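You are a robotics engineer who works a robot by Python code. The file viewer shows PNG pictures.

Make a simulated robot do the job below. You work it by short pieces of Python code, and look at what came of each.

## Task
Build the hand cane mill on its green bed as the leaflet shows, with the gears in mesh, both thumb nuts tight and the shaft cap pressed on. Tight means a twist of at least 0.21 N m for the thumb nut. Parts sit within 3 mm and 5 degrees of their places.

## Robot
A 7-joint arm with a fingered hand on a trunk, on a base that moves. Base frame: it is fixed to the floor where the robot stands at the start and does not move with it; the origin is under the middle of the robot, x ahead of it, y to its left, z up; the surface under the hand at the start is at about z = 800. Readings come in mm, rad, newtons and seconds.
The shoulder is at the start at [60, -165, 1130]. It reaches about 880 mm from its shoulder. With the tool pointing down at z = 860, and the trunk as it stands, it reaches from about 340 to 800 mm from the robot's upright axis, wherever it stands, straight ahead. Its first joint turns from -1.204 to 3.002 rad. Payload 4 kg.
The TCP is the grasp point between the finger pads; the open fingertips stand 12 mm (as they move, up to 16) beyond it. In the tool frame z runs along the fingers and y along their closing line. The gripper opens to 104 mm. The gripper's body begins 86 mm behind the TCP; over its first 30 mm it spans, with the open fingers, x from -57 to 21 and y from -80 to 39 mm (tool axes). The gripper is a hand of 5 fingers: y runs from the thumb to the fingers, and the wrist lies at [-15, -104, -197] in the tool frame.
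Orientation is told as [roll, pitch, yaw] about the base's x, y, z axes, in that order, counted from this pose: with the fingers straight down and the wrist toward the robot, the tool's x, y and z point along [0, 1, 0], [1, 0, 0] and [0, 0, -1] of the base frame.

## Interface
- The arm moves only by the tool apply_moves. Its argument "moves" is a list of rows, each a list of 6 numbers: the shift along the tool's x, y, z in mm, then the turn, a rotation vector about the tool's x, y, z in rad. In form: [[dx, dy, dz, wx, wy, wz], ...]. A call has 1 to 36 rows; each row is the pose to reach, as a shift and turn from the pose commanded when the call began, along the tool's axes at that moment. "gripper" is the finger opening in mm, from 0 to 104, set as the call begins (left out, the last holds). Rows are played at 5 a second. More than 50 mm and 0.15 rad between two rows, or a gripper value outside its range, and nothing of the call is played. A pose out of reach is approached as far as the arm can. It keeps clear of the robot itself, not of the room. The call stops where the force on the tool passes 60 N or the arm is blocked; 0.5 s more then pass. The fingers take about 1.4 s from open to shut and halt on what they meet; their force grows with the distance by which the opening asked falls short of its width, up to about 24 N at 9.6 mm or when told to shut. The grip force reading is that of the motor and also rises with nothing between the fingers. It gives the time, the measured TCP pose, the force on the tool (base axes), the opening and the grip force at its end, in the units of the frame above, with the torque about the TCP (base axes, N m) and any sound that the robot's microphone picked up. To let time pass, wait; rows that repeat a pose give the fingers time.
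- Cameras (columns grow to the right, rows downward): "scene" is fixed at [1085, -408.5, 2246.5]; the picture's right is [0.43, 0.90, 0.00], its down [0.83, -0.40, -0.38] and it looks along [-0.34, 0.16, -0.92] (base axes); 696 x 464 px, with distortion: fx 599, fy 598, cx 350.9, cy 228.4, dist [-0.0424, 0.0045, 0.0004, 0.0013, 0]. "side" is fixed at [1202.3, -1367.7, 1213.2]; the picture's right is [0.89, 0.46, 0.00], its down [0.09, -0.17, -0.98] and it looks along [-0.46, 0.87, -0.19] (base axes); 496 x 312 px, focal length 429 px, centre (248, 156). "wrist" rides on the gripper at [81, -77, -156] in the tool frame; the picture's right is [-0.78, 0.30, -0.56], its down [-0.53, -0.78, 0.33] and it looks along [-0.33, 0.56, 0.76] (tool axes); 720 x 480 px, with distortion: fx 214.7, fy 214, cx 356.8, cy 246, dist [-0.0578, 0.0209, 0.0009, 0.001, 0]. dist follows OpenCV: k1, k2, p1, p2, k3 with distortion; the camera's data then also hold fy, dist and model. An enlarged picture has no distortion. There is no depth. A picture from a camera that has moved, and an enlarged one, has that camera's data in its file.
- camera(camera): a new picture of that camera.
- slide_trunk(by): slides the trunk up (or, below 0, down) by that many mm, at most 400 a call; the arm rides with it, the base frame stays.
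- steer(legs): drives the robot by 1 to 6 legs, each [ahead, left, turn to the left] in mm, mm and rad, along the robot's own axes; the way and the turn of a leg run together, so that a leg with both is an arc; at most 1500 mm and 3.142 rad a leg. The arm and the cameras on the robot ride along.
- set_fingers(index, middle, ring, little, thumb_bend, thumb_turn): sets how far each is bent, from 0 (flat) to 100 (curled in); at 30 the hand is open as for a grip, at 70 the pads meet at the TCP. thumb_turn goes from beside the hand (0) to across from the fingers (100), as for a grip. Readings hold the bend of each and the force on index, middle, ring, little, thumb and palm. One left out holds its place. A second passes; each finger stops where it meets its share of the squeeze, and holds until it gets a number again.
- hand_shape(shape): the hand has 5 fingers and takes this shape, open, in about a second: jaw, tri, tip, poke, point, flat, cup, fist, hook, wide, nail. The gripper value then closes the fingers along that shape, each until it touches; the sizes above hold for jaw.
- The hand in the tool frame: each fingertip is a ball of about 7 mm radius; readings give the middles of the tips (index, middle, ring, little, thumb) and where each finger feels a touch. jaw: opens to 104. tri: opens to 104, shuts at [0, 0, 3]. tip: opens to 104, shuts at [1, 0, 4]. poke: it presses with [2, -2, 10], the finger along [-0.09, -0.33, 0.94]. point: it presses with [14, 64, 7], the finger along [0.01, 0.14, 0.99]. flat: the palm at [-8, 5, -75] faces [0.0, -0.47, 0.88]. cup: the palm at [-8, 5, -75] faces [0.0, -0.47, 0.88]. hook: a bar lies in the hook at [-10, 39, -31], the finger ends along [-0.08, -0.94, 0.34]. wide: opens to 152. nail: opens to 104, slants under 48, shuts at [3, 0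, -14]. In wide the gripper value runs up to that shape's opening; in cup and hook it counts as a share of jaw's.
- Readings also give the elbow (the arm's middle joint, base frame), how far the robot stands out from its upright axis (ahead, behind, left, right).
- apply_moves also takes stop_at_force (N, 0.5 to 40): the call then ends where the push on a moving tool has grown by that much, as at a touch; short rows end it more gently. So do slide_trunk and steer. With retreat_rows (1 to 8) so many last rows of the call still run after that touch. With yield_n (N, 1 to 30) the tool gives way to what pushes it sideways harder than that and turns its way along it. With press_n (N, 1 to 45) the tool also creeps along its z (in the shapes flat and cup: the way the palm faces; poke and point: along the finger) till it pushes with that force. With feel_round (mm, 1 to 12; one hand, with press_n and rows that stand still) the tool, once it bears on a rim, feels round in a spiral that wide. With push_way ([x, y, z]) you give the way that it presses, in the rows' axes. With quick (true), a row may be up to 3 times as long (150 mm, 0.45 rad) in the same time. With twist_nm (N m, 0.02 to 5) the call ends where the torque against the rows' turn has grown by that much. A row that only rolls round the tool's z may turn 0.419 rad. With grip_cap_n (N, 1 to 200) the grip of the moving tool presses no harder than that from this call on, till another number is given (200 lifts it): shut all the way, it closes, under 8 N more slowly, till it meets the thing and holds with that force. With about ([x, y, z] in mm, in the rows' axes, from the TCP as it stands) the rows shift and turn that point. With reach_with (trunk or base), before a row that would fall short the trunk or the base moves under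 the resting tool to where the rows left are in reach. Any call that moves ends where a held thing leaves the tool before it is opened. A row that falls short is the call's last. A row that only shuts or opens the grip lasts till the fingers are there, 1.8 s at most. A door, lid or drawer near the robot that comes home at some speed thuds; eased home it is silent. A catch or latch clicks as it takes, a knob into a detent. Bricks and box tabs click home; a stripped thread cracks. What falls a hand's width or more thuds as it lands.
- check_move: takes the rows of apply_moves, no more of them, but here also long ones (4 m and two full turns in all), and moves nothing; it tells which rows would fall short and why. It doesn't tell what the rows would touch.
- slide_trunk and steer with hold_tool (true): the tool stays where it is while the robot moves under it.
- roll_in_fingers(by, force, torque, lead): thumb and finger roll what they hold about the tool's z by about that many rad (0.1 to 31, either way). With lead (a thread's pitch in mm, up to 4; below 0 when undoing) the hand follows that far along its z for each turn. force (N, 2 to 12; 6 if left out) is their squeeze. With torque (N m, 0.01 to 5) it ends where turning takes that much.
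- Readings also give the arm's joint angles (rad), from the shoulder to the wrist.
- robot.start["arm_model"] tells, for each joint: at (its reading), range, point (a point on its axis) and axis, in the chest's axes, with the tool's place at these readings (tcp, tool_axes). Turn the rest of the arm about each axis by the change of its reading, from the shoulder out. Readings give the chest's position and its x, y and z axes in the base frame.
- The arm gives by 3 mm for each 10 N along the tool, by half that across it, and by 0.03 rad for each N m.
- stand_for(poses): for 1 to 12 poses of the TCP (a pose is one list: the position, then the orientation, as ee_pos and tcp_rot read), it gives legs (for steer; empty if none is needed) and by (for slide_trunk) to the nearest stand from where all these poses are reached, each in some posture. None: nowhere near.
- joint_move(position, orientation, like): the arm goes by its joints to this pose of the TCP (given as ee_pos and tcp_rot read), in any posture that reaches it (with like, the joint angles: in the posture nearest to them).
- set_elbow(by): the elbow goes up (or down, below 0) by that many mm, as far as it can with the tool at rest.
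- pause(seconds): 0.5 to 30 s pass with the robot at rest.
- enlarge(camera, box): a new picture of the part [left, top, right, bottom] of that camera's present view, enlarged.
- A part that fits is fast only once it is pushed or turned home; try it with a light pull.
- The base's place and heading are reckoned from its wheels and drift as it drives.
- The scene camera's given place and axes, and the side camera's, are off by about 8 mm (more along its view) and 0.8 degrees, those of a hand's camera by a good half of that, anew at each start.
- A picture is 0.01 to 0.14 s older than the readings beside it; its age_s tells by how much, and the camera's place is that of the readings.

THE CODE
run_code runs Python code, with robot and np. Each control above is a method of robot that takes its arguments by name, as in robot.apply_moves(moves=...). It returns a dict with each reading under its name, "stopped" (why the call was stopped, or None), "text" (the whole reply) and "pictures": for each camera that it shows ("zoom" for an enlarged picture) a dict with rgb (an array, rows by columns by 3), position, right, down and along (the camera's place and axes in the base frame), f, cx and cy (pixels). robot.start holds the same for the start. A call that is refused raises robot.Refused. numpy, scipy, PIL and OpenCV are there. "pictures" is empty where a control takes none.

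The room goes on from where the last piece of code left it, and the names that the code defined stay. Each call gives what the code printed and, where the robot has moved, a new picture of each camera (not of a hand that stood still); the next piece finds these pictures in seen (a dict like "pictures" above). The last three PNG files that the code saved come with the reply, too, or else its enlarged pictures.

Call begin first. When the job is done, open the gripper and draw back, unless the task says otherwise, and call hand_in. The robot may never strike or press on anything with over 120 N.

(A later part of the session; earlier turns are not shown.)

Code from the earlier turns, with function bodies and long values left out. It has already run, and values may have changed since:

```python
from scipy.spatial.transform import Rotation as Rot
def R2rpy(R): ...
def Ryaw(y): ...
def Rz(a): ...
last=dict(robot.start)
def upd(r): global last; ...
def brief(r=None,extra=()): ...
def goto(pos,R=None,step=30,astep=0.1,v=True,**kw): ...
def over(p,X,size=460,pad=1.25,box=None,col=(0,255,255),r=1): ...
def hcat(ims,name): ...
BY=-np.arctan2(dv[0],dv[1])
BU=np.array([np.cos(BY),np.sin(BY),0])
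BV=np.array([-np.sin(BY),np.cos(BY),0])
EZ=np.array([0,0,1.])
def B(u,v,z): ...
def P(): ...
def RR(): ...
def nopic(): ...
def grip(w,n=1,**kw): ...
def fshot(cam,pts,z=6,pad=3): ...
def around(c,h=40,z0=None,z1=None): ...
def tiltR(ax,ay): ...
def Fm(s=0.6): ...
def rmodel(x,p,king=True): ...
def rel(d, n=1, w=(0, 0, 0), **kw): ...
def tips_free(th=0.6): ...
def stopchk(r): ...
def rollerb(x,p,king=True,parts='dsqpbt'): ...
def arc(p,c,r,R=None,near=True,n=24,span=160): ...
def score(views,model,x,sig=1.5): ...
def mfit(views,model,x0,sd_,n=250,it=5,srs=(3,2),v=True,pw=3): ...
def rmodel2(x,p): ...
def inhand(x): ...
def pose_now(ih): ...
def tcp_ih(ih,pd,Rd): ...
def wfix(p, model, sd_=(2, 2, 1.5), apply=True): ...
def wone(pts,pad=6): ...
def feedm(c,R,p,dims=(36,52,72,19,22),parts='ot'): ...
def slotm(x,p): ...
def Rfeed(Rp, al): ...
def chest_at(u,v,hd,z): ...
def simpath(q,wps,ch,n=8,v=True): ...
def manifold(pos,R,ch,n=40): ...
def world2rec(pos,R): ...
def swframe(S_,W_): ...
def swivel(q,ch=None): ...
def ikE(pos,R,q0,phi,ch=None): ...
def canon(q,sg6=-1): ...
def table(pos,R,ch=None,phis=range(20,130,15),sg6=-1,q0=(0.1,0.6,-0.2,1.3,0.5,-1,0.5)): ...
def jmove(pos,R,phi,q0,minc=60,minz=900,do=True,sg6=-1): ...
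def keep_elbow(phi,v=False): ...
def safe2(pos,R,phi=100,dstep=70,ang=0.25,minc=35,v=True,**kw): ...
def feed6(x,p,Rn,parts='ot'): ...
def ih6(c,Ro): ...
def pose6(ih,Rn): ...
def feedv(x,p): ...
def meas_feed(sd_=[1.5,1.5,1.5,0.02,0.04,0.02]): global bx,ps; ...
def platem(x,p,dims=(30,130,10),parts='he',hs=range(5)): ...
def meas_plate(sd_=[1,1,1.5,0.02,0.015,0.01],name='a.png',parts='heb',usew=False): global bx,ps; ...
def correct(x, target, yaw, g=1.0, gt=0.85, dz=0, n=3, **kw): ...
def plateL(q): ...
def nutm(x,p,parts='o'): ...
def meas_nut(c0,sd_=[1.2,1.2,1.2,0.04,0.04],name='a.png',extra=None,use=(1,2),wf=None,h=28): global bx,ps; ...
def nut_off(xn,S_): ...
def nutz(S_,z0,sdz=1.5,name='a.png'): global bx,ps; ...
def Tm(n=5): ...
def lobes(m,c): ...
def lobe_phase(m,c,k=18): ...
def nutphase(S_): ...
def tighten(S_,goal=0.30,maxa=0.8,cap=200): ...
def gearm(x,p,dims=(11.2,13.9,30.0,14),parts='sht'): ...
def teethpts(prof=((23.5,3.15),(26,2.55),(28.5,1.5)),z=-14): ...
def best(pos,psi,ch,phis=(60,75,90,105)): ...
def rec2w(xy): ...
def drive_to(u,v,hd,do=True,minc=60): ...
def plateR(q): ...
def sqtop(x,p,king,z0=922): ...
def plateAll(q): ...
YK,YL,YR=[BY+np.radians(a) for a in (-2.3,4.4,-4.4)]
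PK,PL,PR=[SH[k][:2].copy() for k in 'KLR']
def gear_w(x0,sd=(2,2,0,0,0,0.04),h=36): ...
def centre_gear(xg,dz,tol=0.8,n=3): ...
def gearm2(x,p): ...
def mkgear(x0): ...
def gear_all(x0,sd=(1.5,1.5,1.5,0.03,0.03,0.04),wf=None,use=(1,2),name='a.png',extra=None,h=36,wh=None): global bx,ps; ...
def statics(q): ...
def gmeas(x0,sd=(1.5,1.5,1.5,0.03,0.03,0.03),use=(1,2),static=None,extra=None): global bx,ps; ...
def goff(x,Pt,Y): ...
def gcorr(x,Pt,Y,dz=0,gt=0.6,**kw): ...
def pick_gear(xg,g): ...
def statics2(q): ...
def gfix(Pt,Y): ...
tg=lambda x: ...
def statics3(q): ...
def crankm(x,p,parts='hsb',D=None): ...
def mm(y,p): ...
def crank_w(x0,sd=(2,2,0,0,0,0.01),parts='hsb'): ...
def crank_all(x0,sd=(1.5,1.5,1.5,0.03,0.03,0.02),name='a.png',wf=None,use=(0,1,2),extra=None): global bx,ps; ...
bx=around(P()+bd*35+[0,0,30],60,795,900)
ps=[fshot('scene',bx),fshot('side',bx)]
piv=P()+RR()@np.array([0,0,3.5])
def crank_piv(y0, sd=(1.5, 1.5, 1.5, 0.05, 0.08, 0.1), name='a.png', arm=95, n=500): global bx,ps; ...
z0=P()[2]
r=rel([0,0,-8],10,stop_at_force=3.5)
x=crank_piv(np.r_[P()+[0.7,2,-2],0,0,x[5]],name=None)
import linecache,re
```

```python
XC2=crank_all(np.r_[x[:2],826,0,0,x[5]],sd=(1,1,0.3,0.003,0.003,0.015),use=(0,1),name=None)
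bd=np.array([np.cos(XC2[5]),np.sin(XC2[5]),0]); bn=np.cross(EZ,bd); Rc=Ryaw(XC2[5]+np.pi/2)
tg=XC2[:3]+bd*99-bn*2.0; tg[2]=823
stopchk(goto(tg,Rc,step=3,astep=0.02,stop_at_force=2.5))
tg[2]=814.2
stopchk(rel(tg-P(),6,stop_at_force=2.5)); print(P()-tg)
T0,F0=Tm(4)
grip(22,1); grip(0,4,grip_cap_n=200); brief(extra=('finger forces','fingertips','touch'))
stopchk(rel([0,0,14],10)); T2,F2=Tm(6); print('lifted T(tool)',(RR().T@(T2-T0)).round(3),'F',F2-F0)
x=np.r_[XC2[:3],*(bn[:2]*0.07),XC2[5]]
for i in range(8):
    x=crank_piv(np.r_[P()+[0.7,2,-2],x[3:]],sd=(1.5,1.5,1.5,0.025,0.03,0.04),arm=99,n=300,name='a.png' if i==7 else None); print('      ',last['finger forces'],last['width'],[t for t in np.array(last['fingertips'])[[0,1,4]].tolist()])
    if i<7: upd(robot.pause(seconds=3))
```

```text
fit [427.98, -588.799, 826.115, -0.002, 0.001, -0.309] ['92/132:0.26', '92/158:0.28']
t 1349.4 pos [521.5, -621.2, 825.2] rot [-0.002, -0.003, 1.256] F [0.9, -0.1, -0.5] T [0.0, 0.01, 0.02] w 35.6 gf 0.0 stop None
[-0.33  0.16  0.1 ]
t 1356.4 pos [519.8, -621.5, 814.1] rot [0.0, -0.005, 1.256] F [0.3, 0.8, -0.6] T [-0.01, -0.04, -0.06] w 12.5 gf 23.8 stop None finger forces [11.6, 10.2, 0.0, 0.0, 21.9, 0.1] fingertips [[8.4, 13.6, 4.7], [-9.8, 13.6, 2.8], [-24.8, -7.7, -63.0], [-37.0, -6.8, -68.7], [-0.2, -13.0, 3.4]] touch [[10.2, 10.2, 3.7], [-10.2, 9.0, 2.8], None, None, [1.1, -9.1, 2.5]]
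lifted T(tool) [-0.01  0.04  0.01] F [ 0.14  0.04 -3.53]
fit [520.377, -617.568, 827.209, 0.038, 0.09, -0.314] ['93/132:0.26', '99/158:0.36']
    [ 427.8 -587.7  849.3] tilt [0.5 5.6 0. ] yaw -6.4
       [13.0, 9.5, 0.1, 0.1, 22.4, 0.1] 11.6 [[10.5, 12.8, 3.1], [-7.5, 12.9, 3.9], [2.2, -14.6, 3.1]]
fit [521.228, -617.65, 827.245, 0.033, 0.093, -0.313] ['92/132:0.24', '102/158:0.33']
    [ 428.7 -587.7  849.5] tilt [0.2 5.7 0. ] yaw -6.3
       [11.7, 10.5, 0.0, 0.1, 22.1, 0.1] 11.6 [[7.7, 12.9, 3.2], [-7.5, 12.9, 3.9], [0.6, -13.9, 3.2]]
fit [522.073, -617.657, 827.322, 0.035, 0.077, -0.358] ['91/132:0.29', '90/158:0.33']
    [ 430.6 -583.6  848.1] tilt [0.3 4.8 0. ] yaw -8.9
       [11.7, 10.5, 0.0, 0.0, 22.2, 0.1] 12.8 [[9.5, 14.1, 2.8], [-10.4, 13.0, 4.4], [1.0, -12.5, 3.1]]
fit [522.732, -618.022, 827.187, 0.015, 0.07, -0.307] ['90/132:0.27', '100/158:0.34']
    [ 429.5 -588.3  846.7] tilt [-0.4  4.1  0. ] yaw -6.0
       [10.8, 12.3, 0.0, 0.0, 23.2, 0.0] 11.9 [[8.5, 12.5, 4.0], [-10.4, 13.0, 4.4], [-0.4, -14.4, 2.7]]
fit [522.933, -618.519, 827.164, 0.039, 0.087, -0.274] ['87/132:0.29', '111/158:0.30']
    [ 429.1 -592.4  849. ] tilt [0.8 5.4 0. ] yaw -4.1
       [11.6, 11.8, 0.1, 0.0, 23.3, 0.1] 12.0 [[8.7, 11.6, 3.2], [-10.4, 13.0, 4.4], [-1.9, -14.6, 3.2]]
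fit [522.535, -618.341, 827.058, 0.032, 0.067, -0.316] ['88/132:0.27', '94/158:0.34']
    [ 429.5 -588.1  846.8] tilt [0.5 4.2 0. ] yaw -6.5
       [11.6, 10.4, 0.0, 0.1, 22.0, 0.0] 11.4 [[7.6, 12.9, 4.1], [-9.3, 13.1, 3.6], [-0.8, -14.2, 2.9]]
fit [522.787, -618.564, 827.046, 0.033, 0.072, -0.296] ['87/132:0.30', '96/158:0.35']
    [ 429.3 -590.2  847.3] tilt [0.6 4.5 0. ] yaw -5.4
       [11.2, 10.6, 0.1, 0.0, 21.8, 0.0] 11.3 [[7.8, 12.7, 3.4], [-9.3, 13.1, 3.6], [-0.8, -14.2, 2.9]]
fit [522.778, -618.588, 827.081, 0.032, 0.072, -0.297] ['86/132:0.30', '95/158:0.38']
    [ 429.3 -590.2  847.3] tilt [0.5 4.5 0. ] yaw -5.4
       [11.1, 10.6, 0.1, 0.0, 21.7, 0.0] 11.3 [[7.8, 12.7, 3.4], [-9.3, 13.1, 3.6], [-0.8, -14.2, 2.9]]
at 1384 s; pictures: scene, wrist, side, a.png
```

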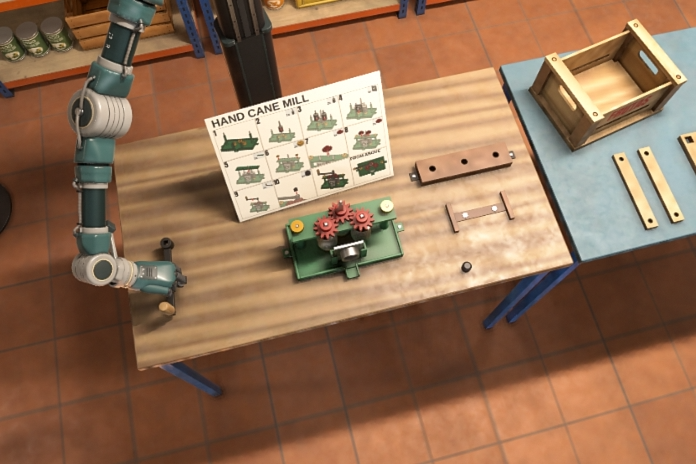

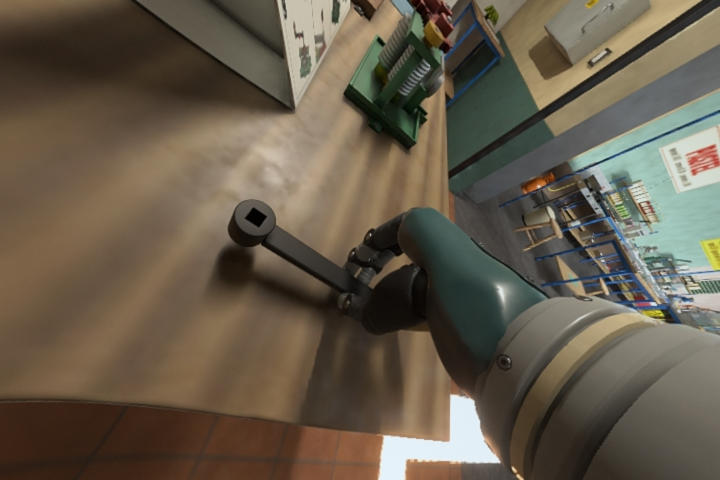

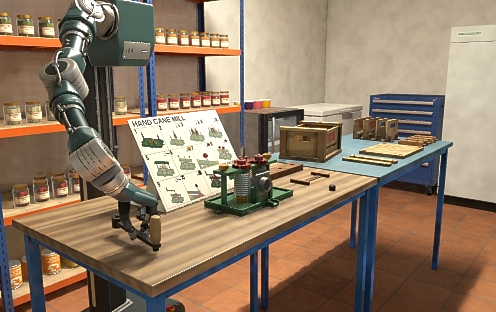

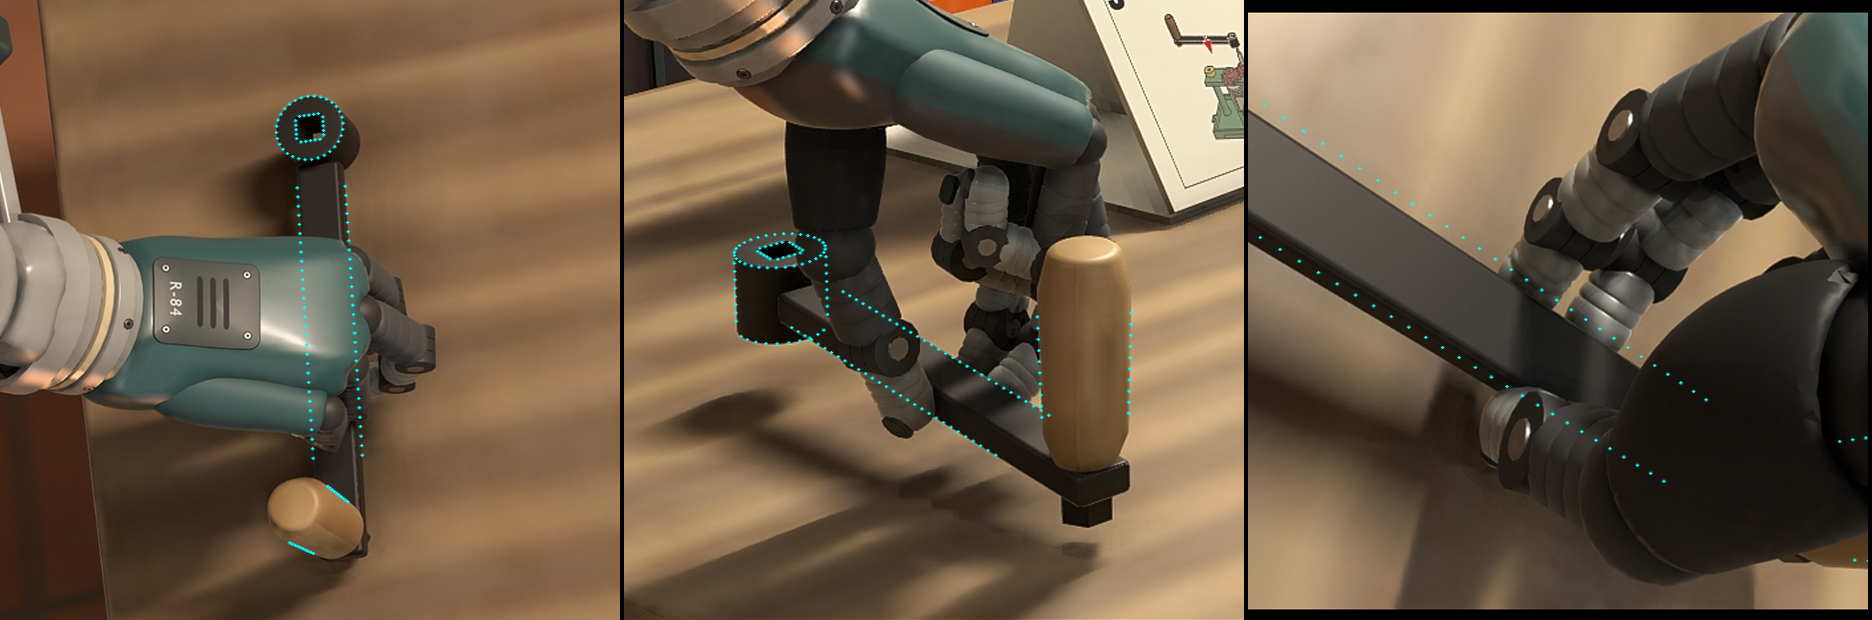

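```python
bn=np.array([-np.sin(x[5]),np.cos(x[5]),0])
stopchk(rel([0,0,14],10,-bn*np.radians(5.0)))
Rlev=RR(); yaw_c=BY+np.radians(-6.2)      # mean yaw of the crank at this hand pose
YC=YK-np.pi/2; dth=YC-yaw_c
print(np.degrees(dth))
Rpl=Rz(dth)@Rlev
safe2(B(25,-430,930),Rlev,phi=85,step=12,v=False)
x=crank_piv(np.r_[P()+[0.7,2,-2],0,0,yaw_c],sd=(1.5,1.5,1.5,0.025,0.03,0.05),arm=97,n=300,name=None)
safe2(B(20,-330,1030),Rz(dth*0.4)@Rlev,phi=88,step=14,astep=0.05,v=False); print(last['finger forces'],last['touch'])
safe2(B(-15,-190,1030),Rpl,phi=90,step=14,astep=0.05); print(last['finger forces'],last['touch'])
x=crank_piv(np.r_[P()+[1,1,-2],0,0,YC],sd=(2,2,1.5,0.025,0.03,0.06),arm=97,n=500)
```

```text
-86.1
fit [523.471, -607.487, 929.943, 0.011, -0.001, -0.276] ['85/132:0.26', '104/158:0.44']
    [ 430.1 -581.2  942.7] tilt [0.6 0.1 0. ] yaw -4.2
[12.0, 10.3, 0.1, 0.0, 22.3, 0.1] [[8.0, 6.8, 3.4], [-6.8, 10.1, 3.2], None, None, [-1.7, -8.6, 2.9]]
at [ 533.3 -365.5 1030.4] [-0.09 -0.01 -0.25] q [ 1.1   0.96 -1.49  2.1   0.51 -1.44  1.47] F [0.6, 0.1, -3.0] clear 150 margin 0.41 sw 86 chest z 1373.9
[10.6, 10.8, 0.0, 0.0, 21.2, 0.0] [[7.4, 9.3, 2.8], [-8.4, 9.0, 3.0], None, None, [0.2, -9.4, 2.5]]
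fit [534.609, -362.799, 1030.245, 0.071, -0.031, -1.834] ['103/132:0.41', '121/158:0.36']
    [ 559.4 -270.3 1050.1] tilt [0.6 4.4 0. ] yaw -93.5
at 1406 s; pictures: scene, wrist, side, a.png
```

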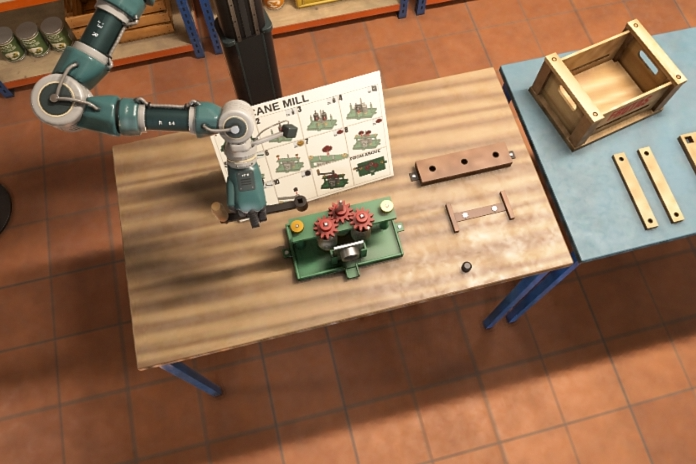

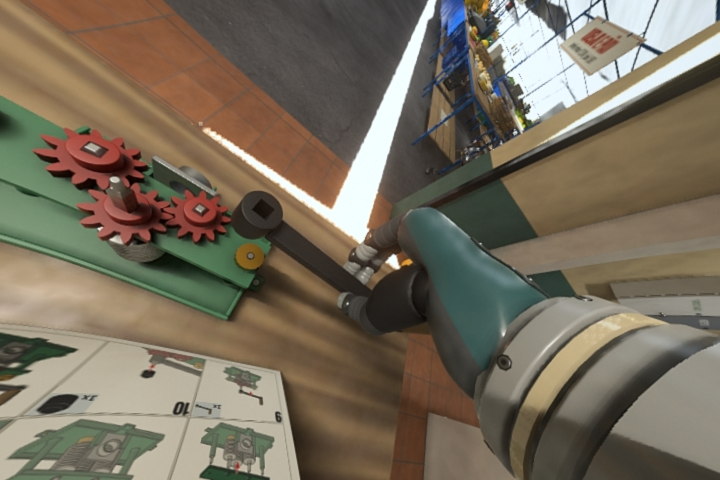

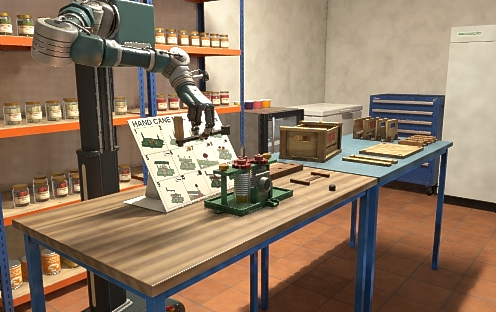

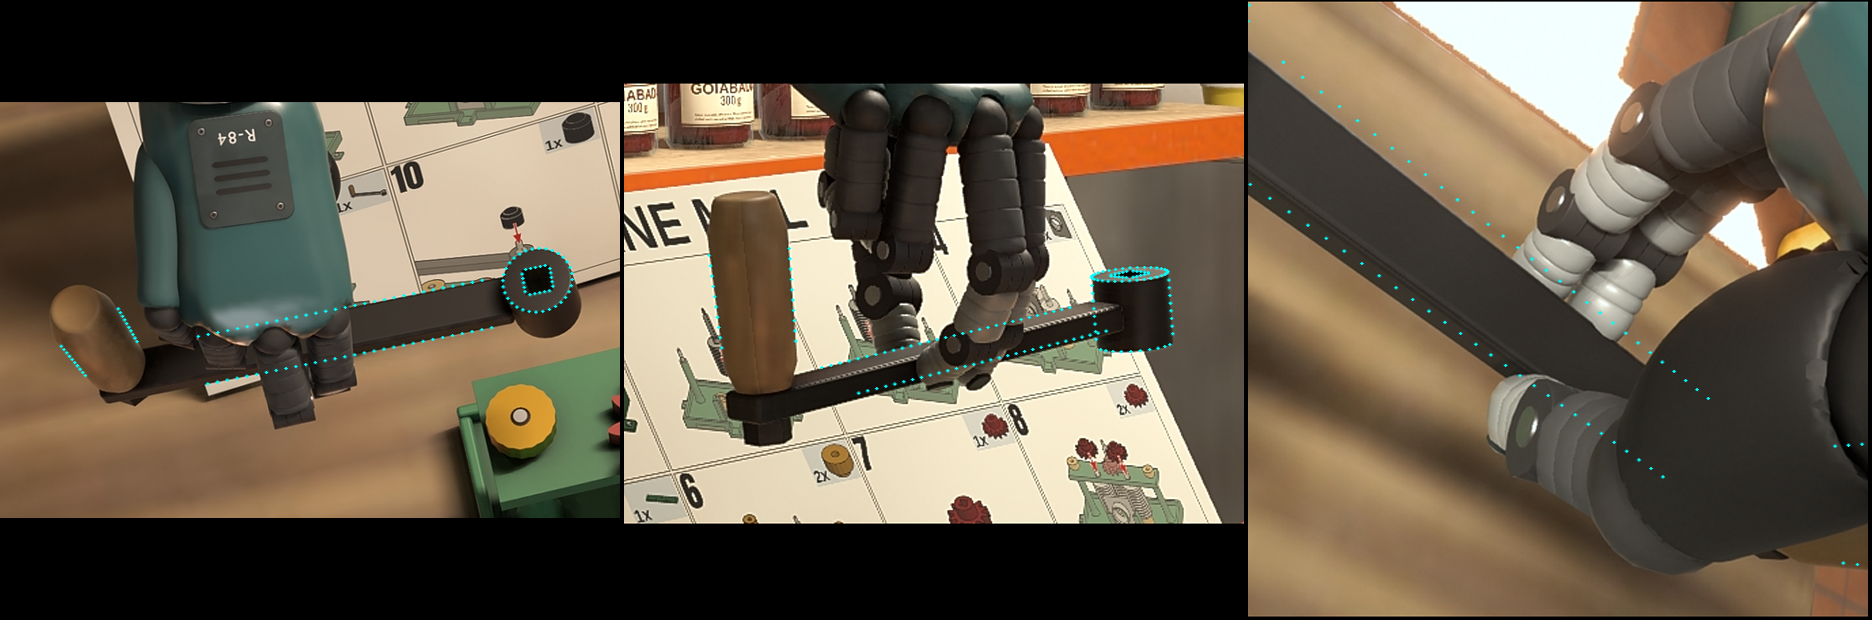

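```python
def hubbot(x): return x[:3]-tiltR(x[3],x[4])[:,2]*26
def coff(x):
    b=hubbot(x); t=np.degrees(Rz(x[5]).T@np.r_[x[3:5],0]); d=b[:2]-PK
    print('  hub bottom off u %.1f v %.1f z %.1f | roll %.1f pitch %.1f dyaw %.1f'%(d@BU[:2],d@BV[:2],b[2],t[0],t[1],np.degrees(x[5]-YC)),last['finger forces'],last['force']); return b,t
def ccorr(x,zb,pitch=-0.3,n=4,gy=1.0,gr=0.7,**kw):
    b=hubbot(x); Rb=Rz(x[5]); t=Rb.T@np.r_[x[3:5],0]
    w=Rb@np.array([-t[0]*gr,np.radians(pitch)-t[1],0])+np.array([0,0,(YC-x[5])*gy]); Rw=Rot.from_rotvec(w).as_matrix()
    tg=np.r_[PK,zb]; d=tg+Rw@(P()-b)-P()
    r=rel(d,n,w,**kw)
    xn=np.r_[tg+Rw@(x[:3]-b),x[3]+w[0],x[4]+w[1],x[5]+w[2]]
    return r,xn
def cmeas(x0,sd=(1.5,1.5,1.5,0.02,0.03,0.04),name='a.png',n=350):
    global ps,bx
    arm=97
    def tox(y):
        R=tiltR(y[3],y[4])@Rz(y[5]); return np.r_[y[:3]+R@np.array([-arm,0,12.5]),y[3:]]
    R=tiltR(x0[3],x0[4])@Rz(x0[5]); y0=np.r_[x0[:3]-R@np.array([-arm,0,12.5]),x0[3:]]
    bx=np.array([x0[:3]+R@np.array([u,v,z]) for u in(-35,195) for v in(-30,30) for z in(-60,65)])
    ps=[fshot('scene',bx),fshot('side',bx)]
    y=mfit(ps,lambda y,p:crankm(tox(y),p,'hsbk'),y0,sd,n=n,it=6); x=tox(y)
    if name: hcat([over(p,crankm(x,p,'hsbk')[0],800,1.0,box=bx) for p in ps],name)
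    coff(x); return x
r,x0=ccorr(x,1000,n=10); stopchk(r)
x=cmeas(x0)
```

```text
fit [547.304, -274.491, 1013.136, -0.011, 0.021, -1.808] ['80/132:0.43', '114/158:0.27']
  hub bottom off u -0.8 v -0.1 z 998.2 | roll -1.0 pitch -0.9 dyaw 0.3 [10.3, 11.1, 0.0, 0.1, 21.5, 0.0] [-0.1, -0.4, -3.2]
at 1409 s; pictures: scene, wrist, side, a.png
```

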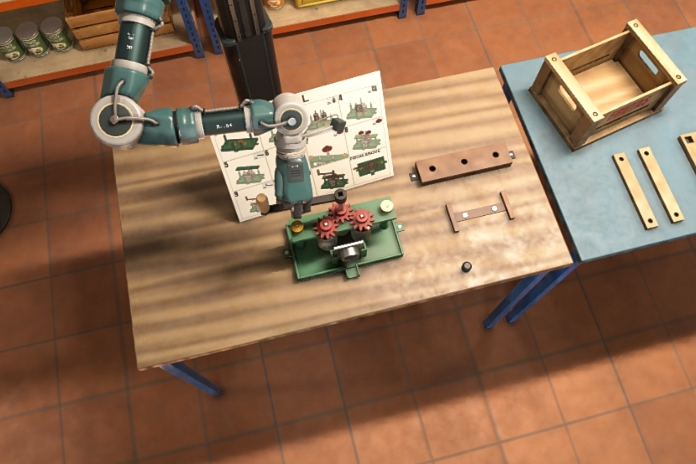

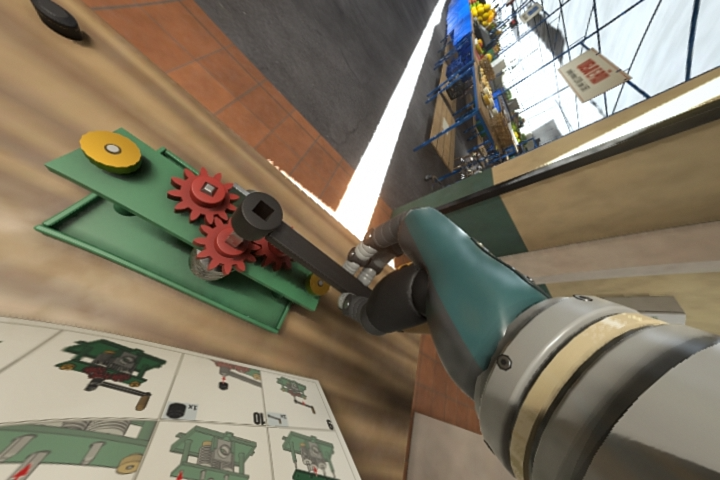

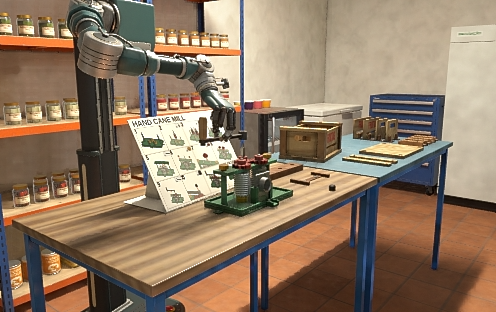

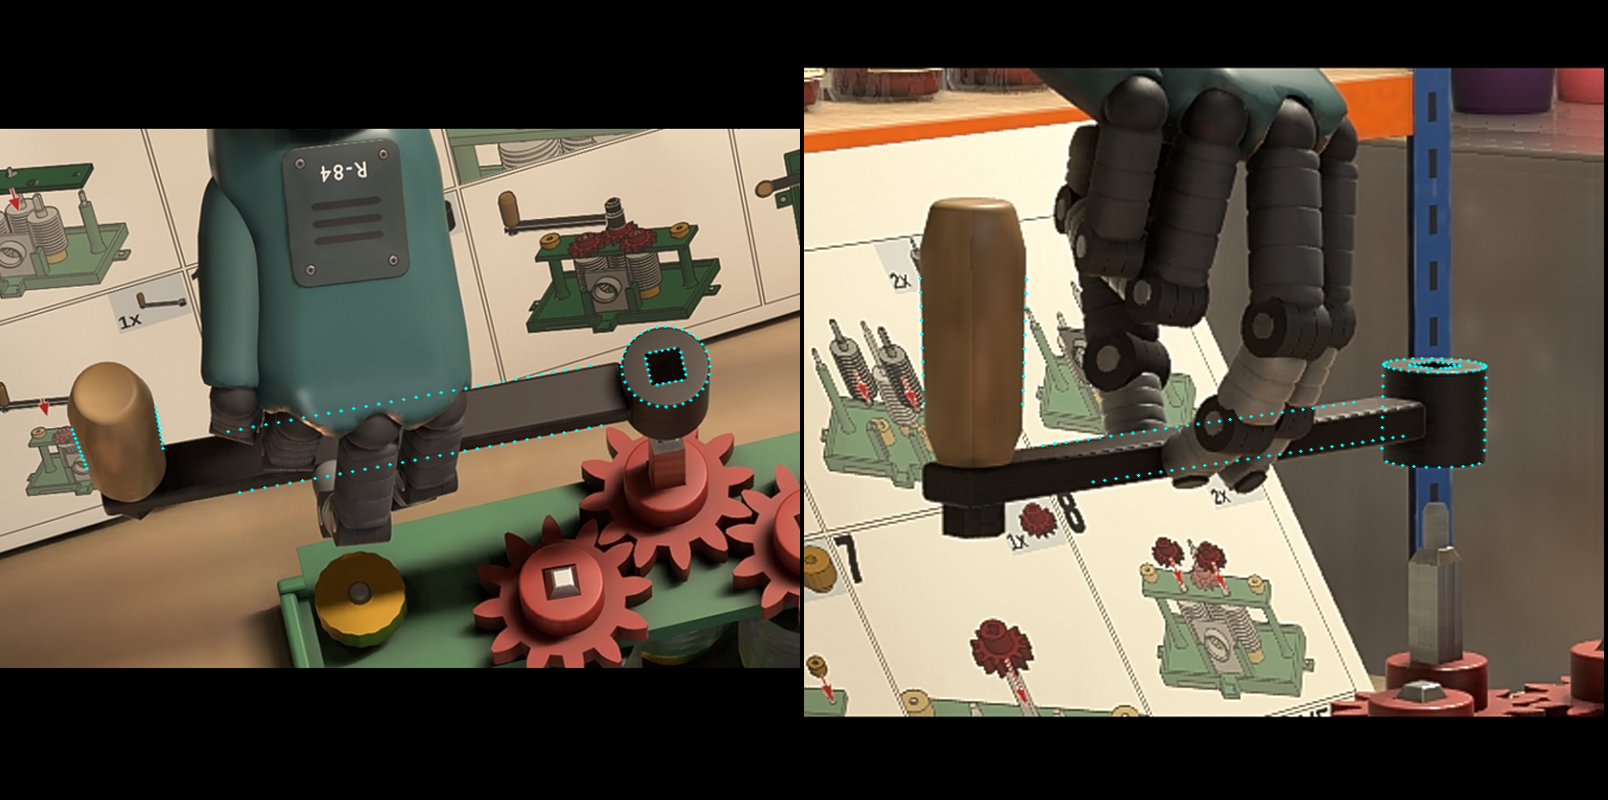

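```python
r,x0=ccorr(x,989.5,n=3,pitch=-0.6,stop_at_force=4); stopchk(r)
x=cmeas(x0,name=None); b=hubbot(x)
r,x0=ccorr(x,978,n=4,pitch=-0.6,stop_at_force=4); print(r['stopped'])
x=cmeas(x0,sd=(1.5,1.5,1.5,0.02,0.04,0.04))
```

```text
fit [547.175, -274.899, 1003.574, -0.01, 0.014, -1.816] ['83/132:0.36', '112/158:0.33']
  hub bottom off u 0.1 v -0.6 z 988.8 | roll -0.6 pitch -0.8 dyaw -0.2 [10.3, 11.1, 0.1, 0.1, 21.4, 0.0] [0.2, -0.2, -3.1]
None
fit [547.606, -274.567, 993.288, -0.009, -0.0, -1.815] ['91/132:0.23', '115/158:0.36']
  hub bottom off u 0.5 v -0.1 z 978.9 | roll 0.1 pitch -0.5 dyaw -0.1 [10.3, 11.1, 0.0, 0.1, 21.4, 0.0] [0.1, 0.0, -3.4]
at 1411 s; pictures: scene, wrist, side, a.png
```

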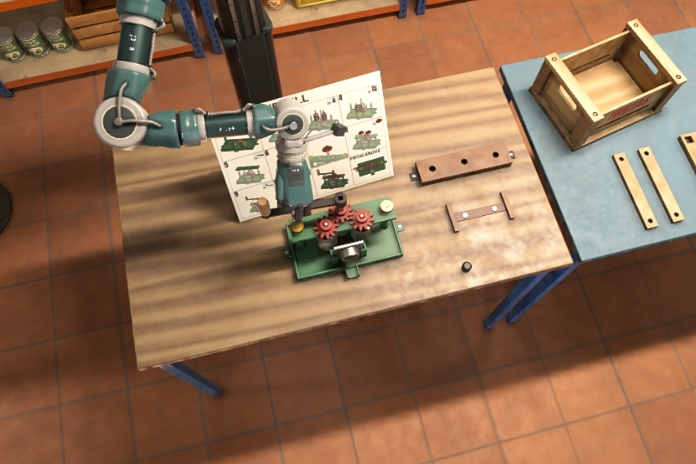

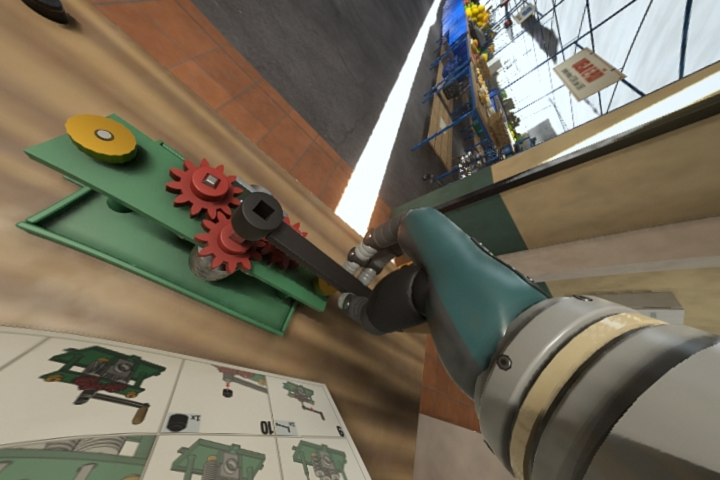

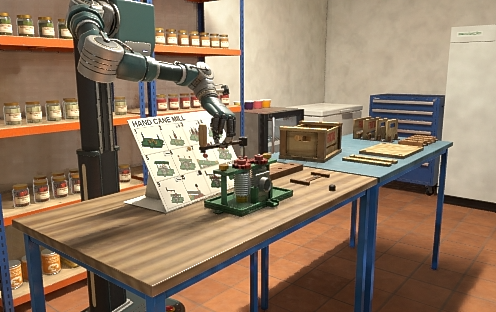

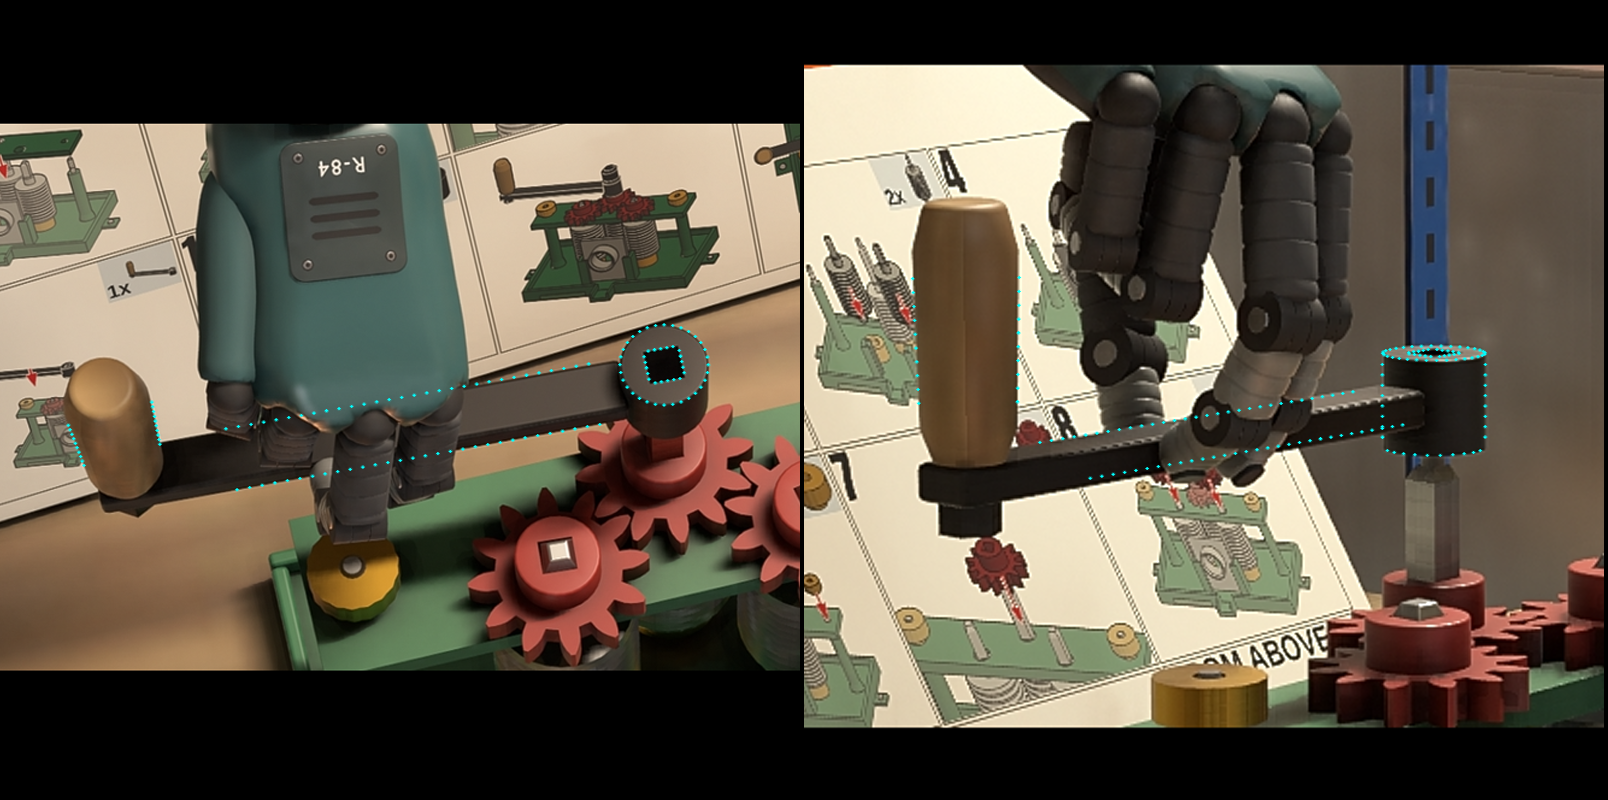

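```python
for zb in (969,960,951,945):
    r,x0=ccorr(x,zb,n=4,pitch=-0.5,gy=0.5,gr=0.5,stop_at_force=4)
    x=cmeas(x0,sd=(1.2,1.2,1.5,0.02,0.04,0.03)); b=hubbot(x); t=np.degrees(Rz(x[5]).T@np.r_[x[3:5],0])
    if r['stopped'] or b[2]>zb+2.5 or t[1]>1.8: print('halt',r['stopped']); break
```

```text
fit [546.937, -274.618, 982.386, 0.022, 0.0, -1.798] ['90/132:0.26', '116/158:0.29']
  hub bottom off u -1.9 v 0.2 z 970.9 | roll -0.3 pitch 1.2 dyaw 0.9 [11.3, 11.3, 0.0, 0.0, 22.2, 0.0] [0.8, 0.2, -4.5]
fit [548.314, -274.401, 973.718, 0.004, 0.013, -1.795] ['90/132:0.43', '107/158:0.30']
  hub bottom off u -0.9 v 0.4 z 960.4 | roll -0.8 pitch 0.1 dyaw 1.0 [11.1, 11.3, 0.0, 0.1, 22.1, 0.0] [-0.3, 0.5, -2.8]
fit [547.392, -274.929, 966.349, 0.01, -0.014, -1.811] ['89/132:0.29', '111/158:0.32']
  hub bottom off u 0.2 v -0.2 z 954.1 | roll 0.6 pitch 0.8 dyaw 0.1 [12.1, 10.5, 0.0, 0.1, 22.8, 0.0] [-0.4, 0.3, -1.8]
halt None
at 1415 s; pictures: scene, wrist, side, a.png
```

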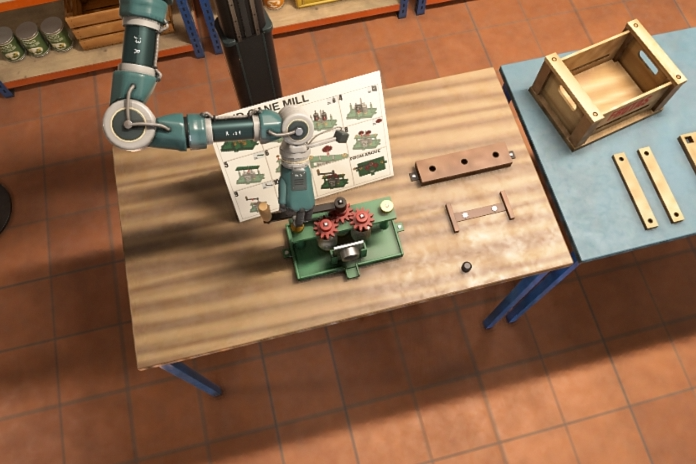

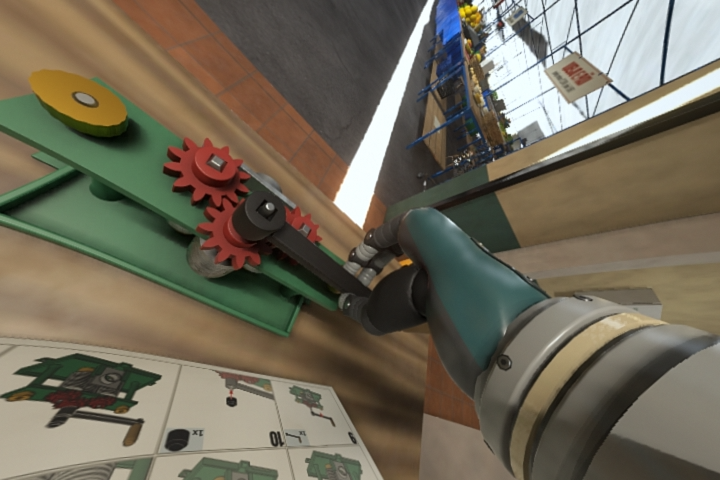

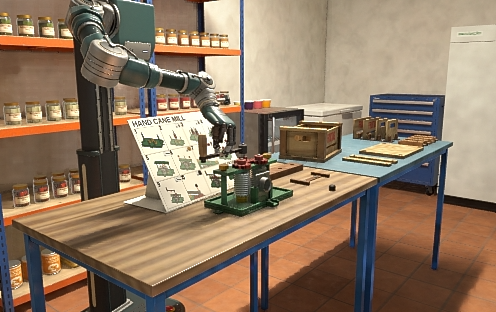

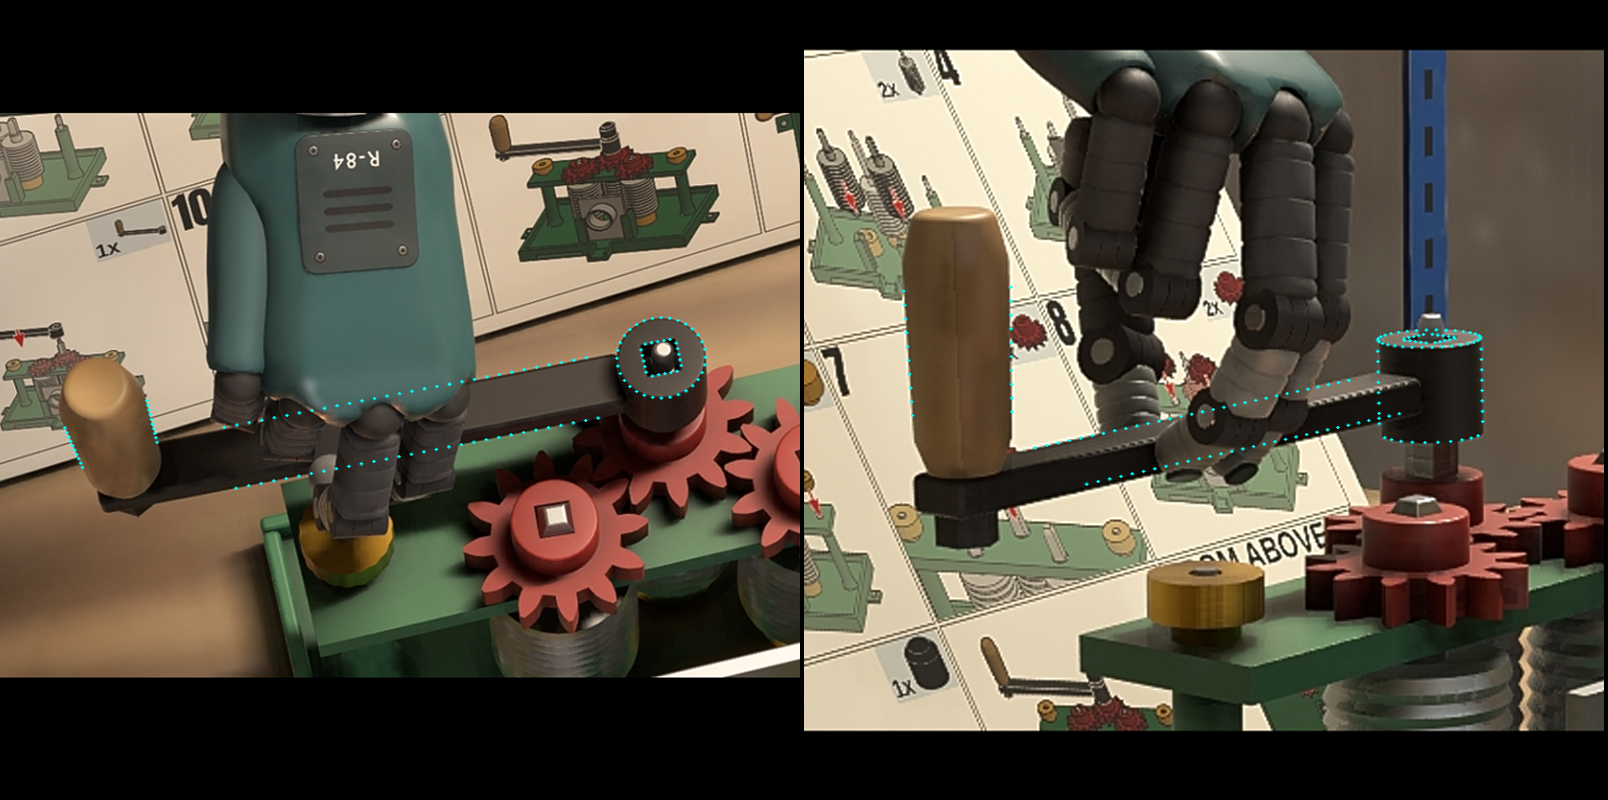

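```python
for zb in (948,943.0,942.0):
    r,x0=ccorr(x,zb,n=4,pitch=-0.4,gy=0.5,gr=0.5,stop_at_force=4); x0[2]=max(x0[2],969.3)
    x=cmeas(x0,sd=(1.2,1.2,1.5,0.02,0.04,0.03)); b=hubbot(x); t=np.degrees(Rz(x[5]).T@np.r_[x[3:5],0])
    if r['stopped'] or b[2]<943.9 or t[1]>2.2: print('halt',r['stopped']); break
print(R2rpy(RR()),Fm())
```

```text
fit [547.183, -274.802, 962.261, -0.013, 0.001, -1.811] ['88/132:0.30', '106/158:0.28']
  hub bottom off u -0.2 v -0.5 z 947.5 | roll 0.2 pitch -0.7 dyaw 0.1 [12.2, 10.5, 0.0, 0.0, 22.7, 0.0] [0.0, -1.0, -3.7]
fit [548.363, -274.507, 955.725, 0.005, -0.01, -1.792] ['85/132:0.46', '83/158:0.61']
  hub bottom off u -0.9 v 0.4 z 942.9 | roll 0.5 pitch 0.4 dyaw 1.2 [10.9, 11.5, 0.1, 0.0, 22.4, 0.1] [-0.9, -0.6, -3.6]
halt None
[-0.22 -0.02 -0.25] [-0.36 -0.93 -2.69]
at 1418 s; pictures: scene, wrist, side, a.png
```

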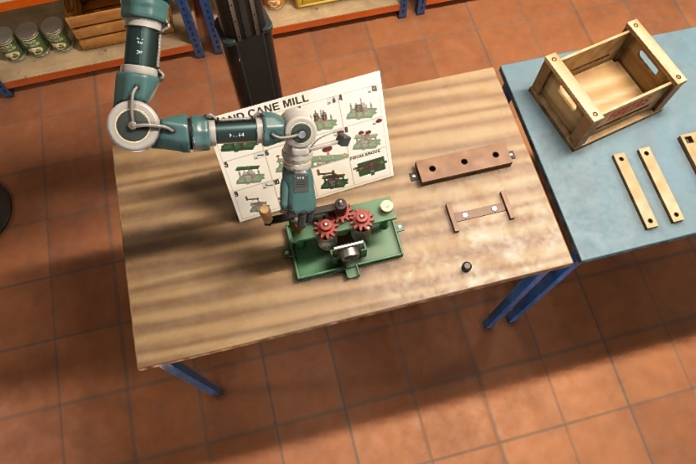

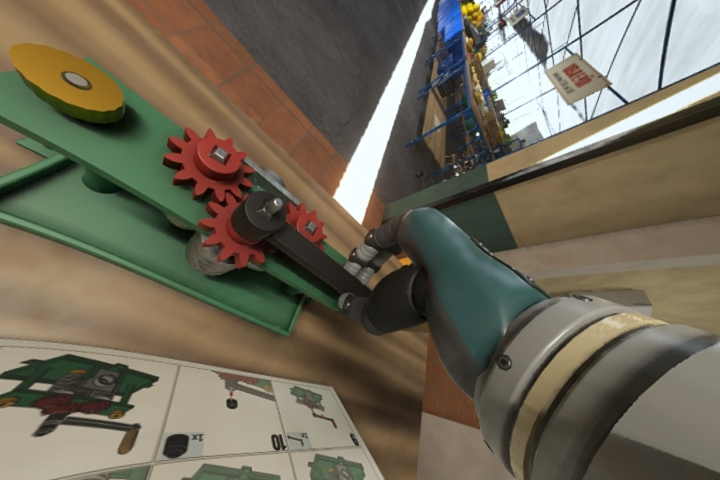

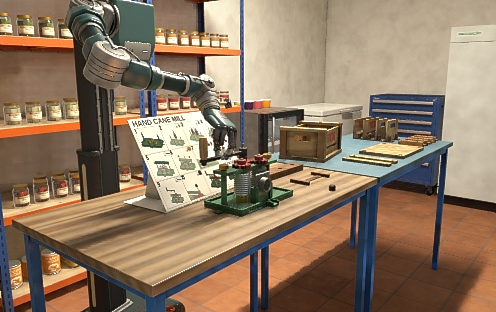

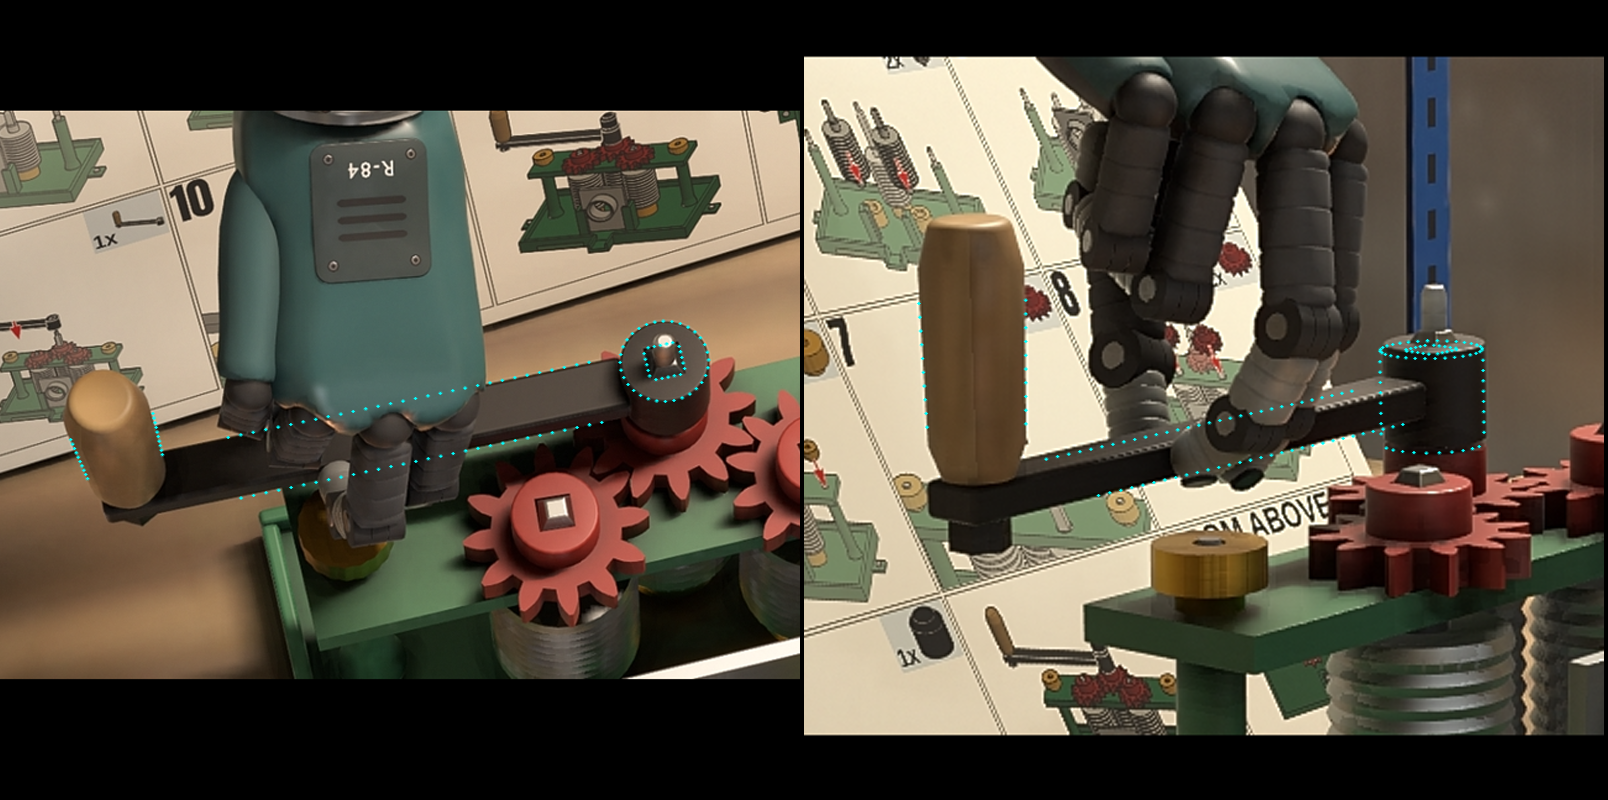

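```python
x=cmeas(x+[0,0,1,0,0,0],sd=(0.8,0.8,1,0.015,0.02,0.02),name=None,n=500)
bx=around(np.r_[PK,958],32); p=fshot('side',bx); w_=wone(bx,3)
hcat([over(p,np.vstack([arc(p,np.r_[PK,943.3],13.9,n=10)[0]]),700,1.0,box=bx),over(w_,np.array([[0,0,-1e5]]),700,1.0,box=bx)],'a.png')
```

```text
fit [548.248, -274.503, 956.739, -0.011, -0.018, -1.793] ['84/132:0.46', '78/158:0.57']
  hub bottom off u -0.7 v 0.2 z 942.6 | roll 1.2 pitch -0.4 dyaw 1.2 [10.9, 11.5, 0.1, 0.1, 22.4, 0.0] [-1.2, -0.3, -2.6]
at 1418 s; pictures: a.png
```

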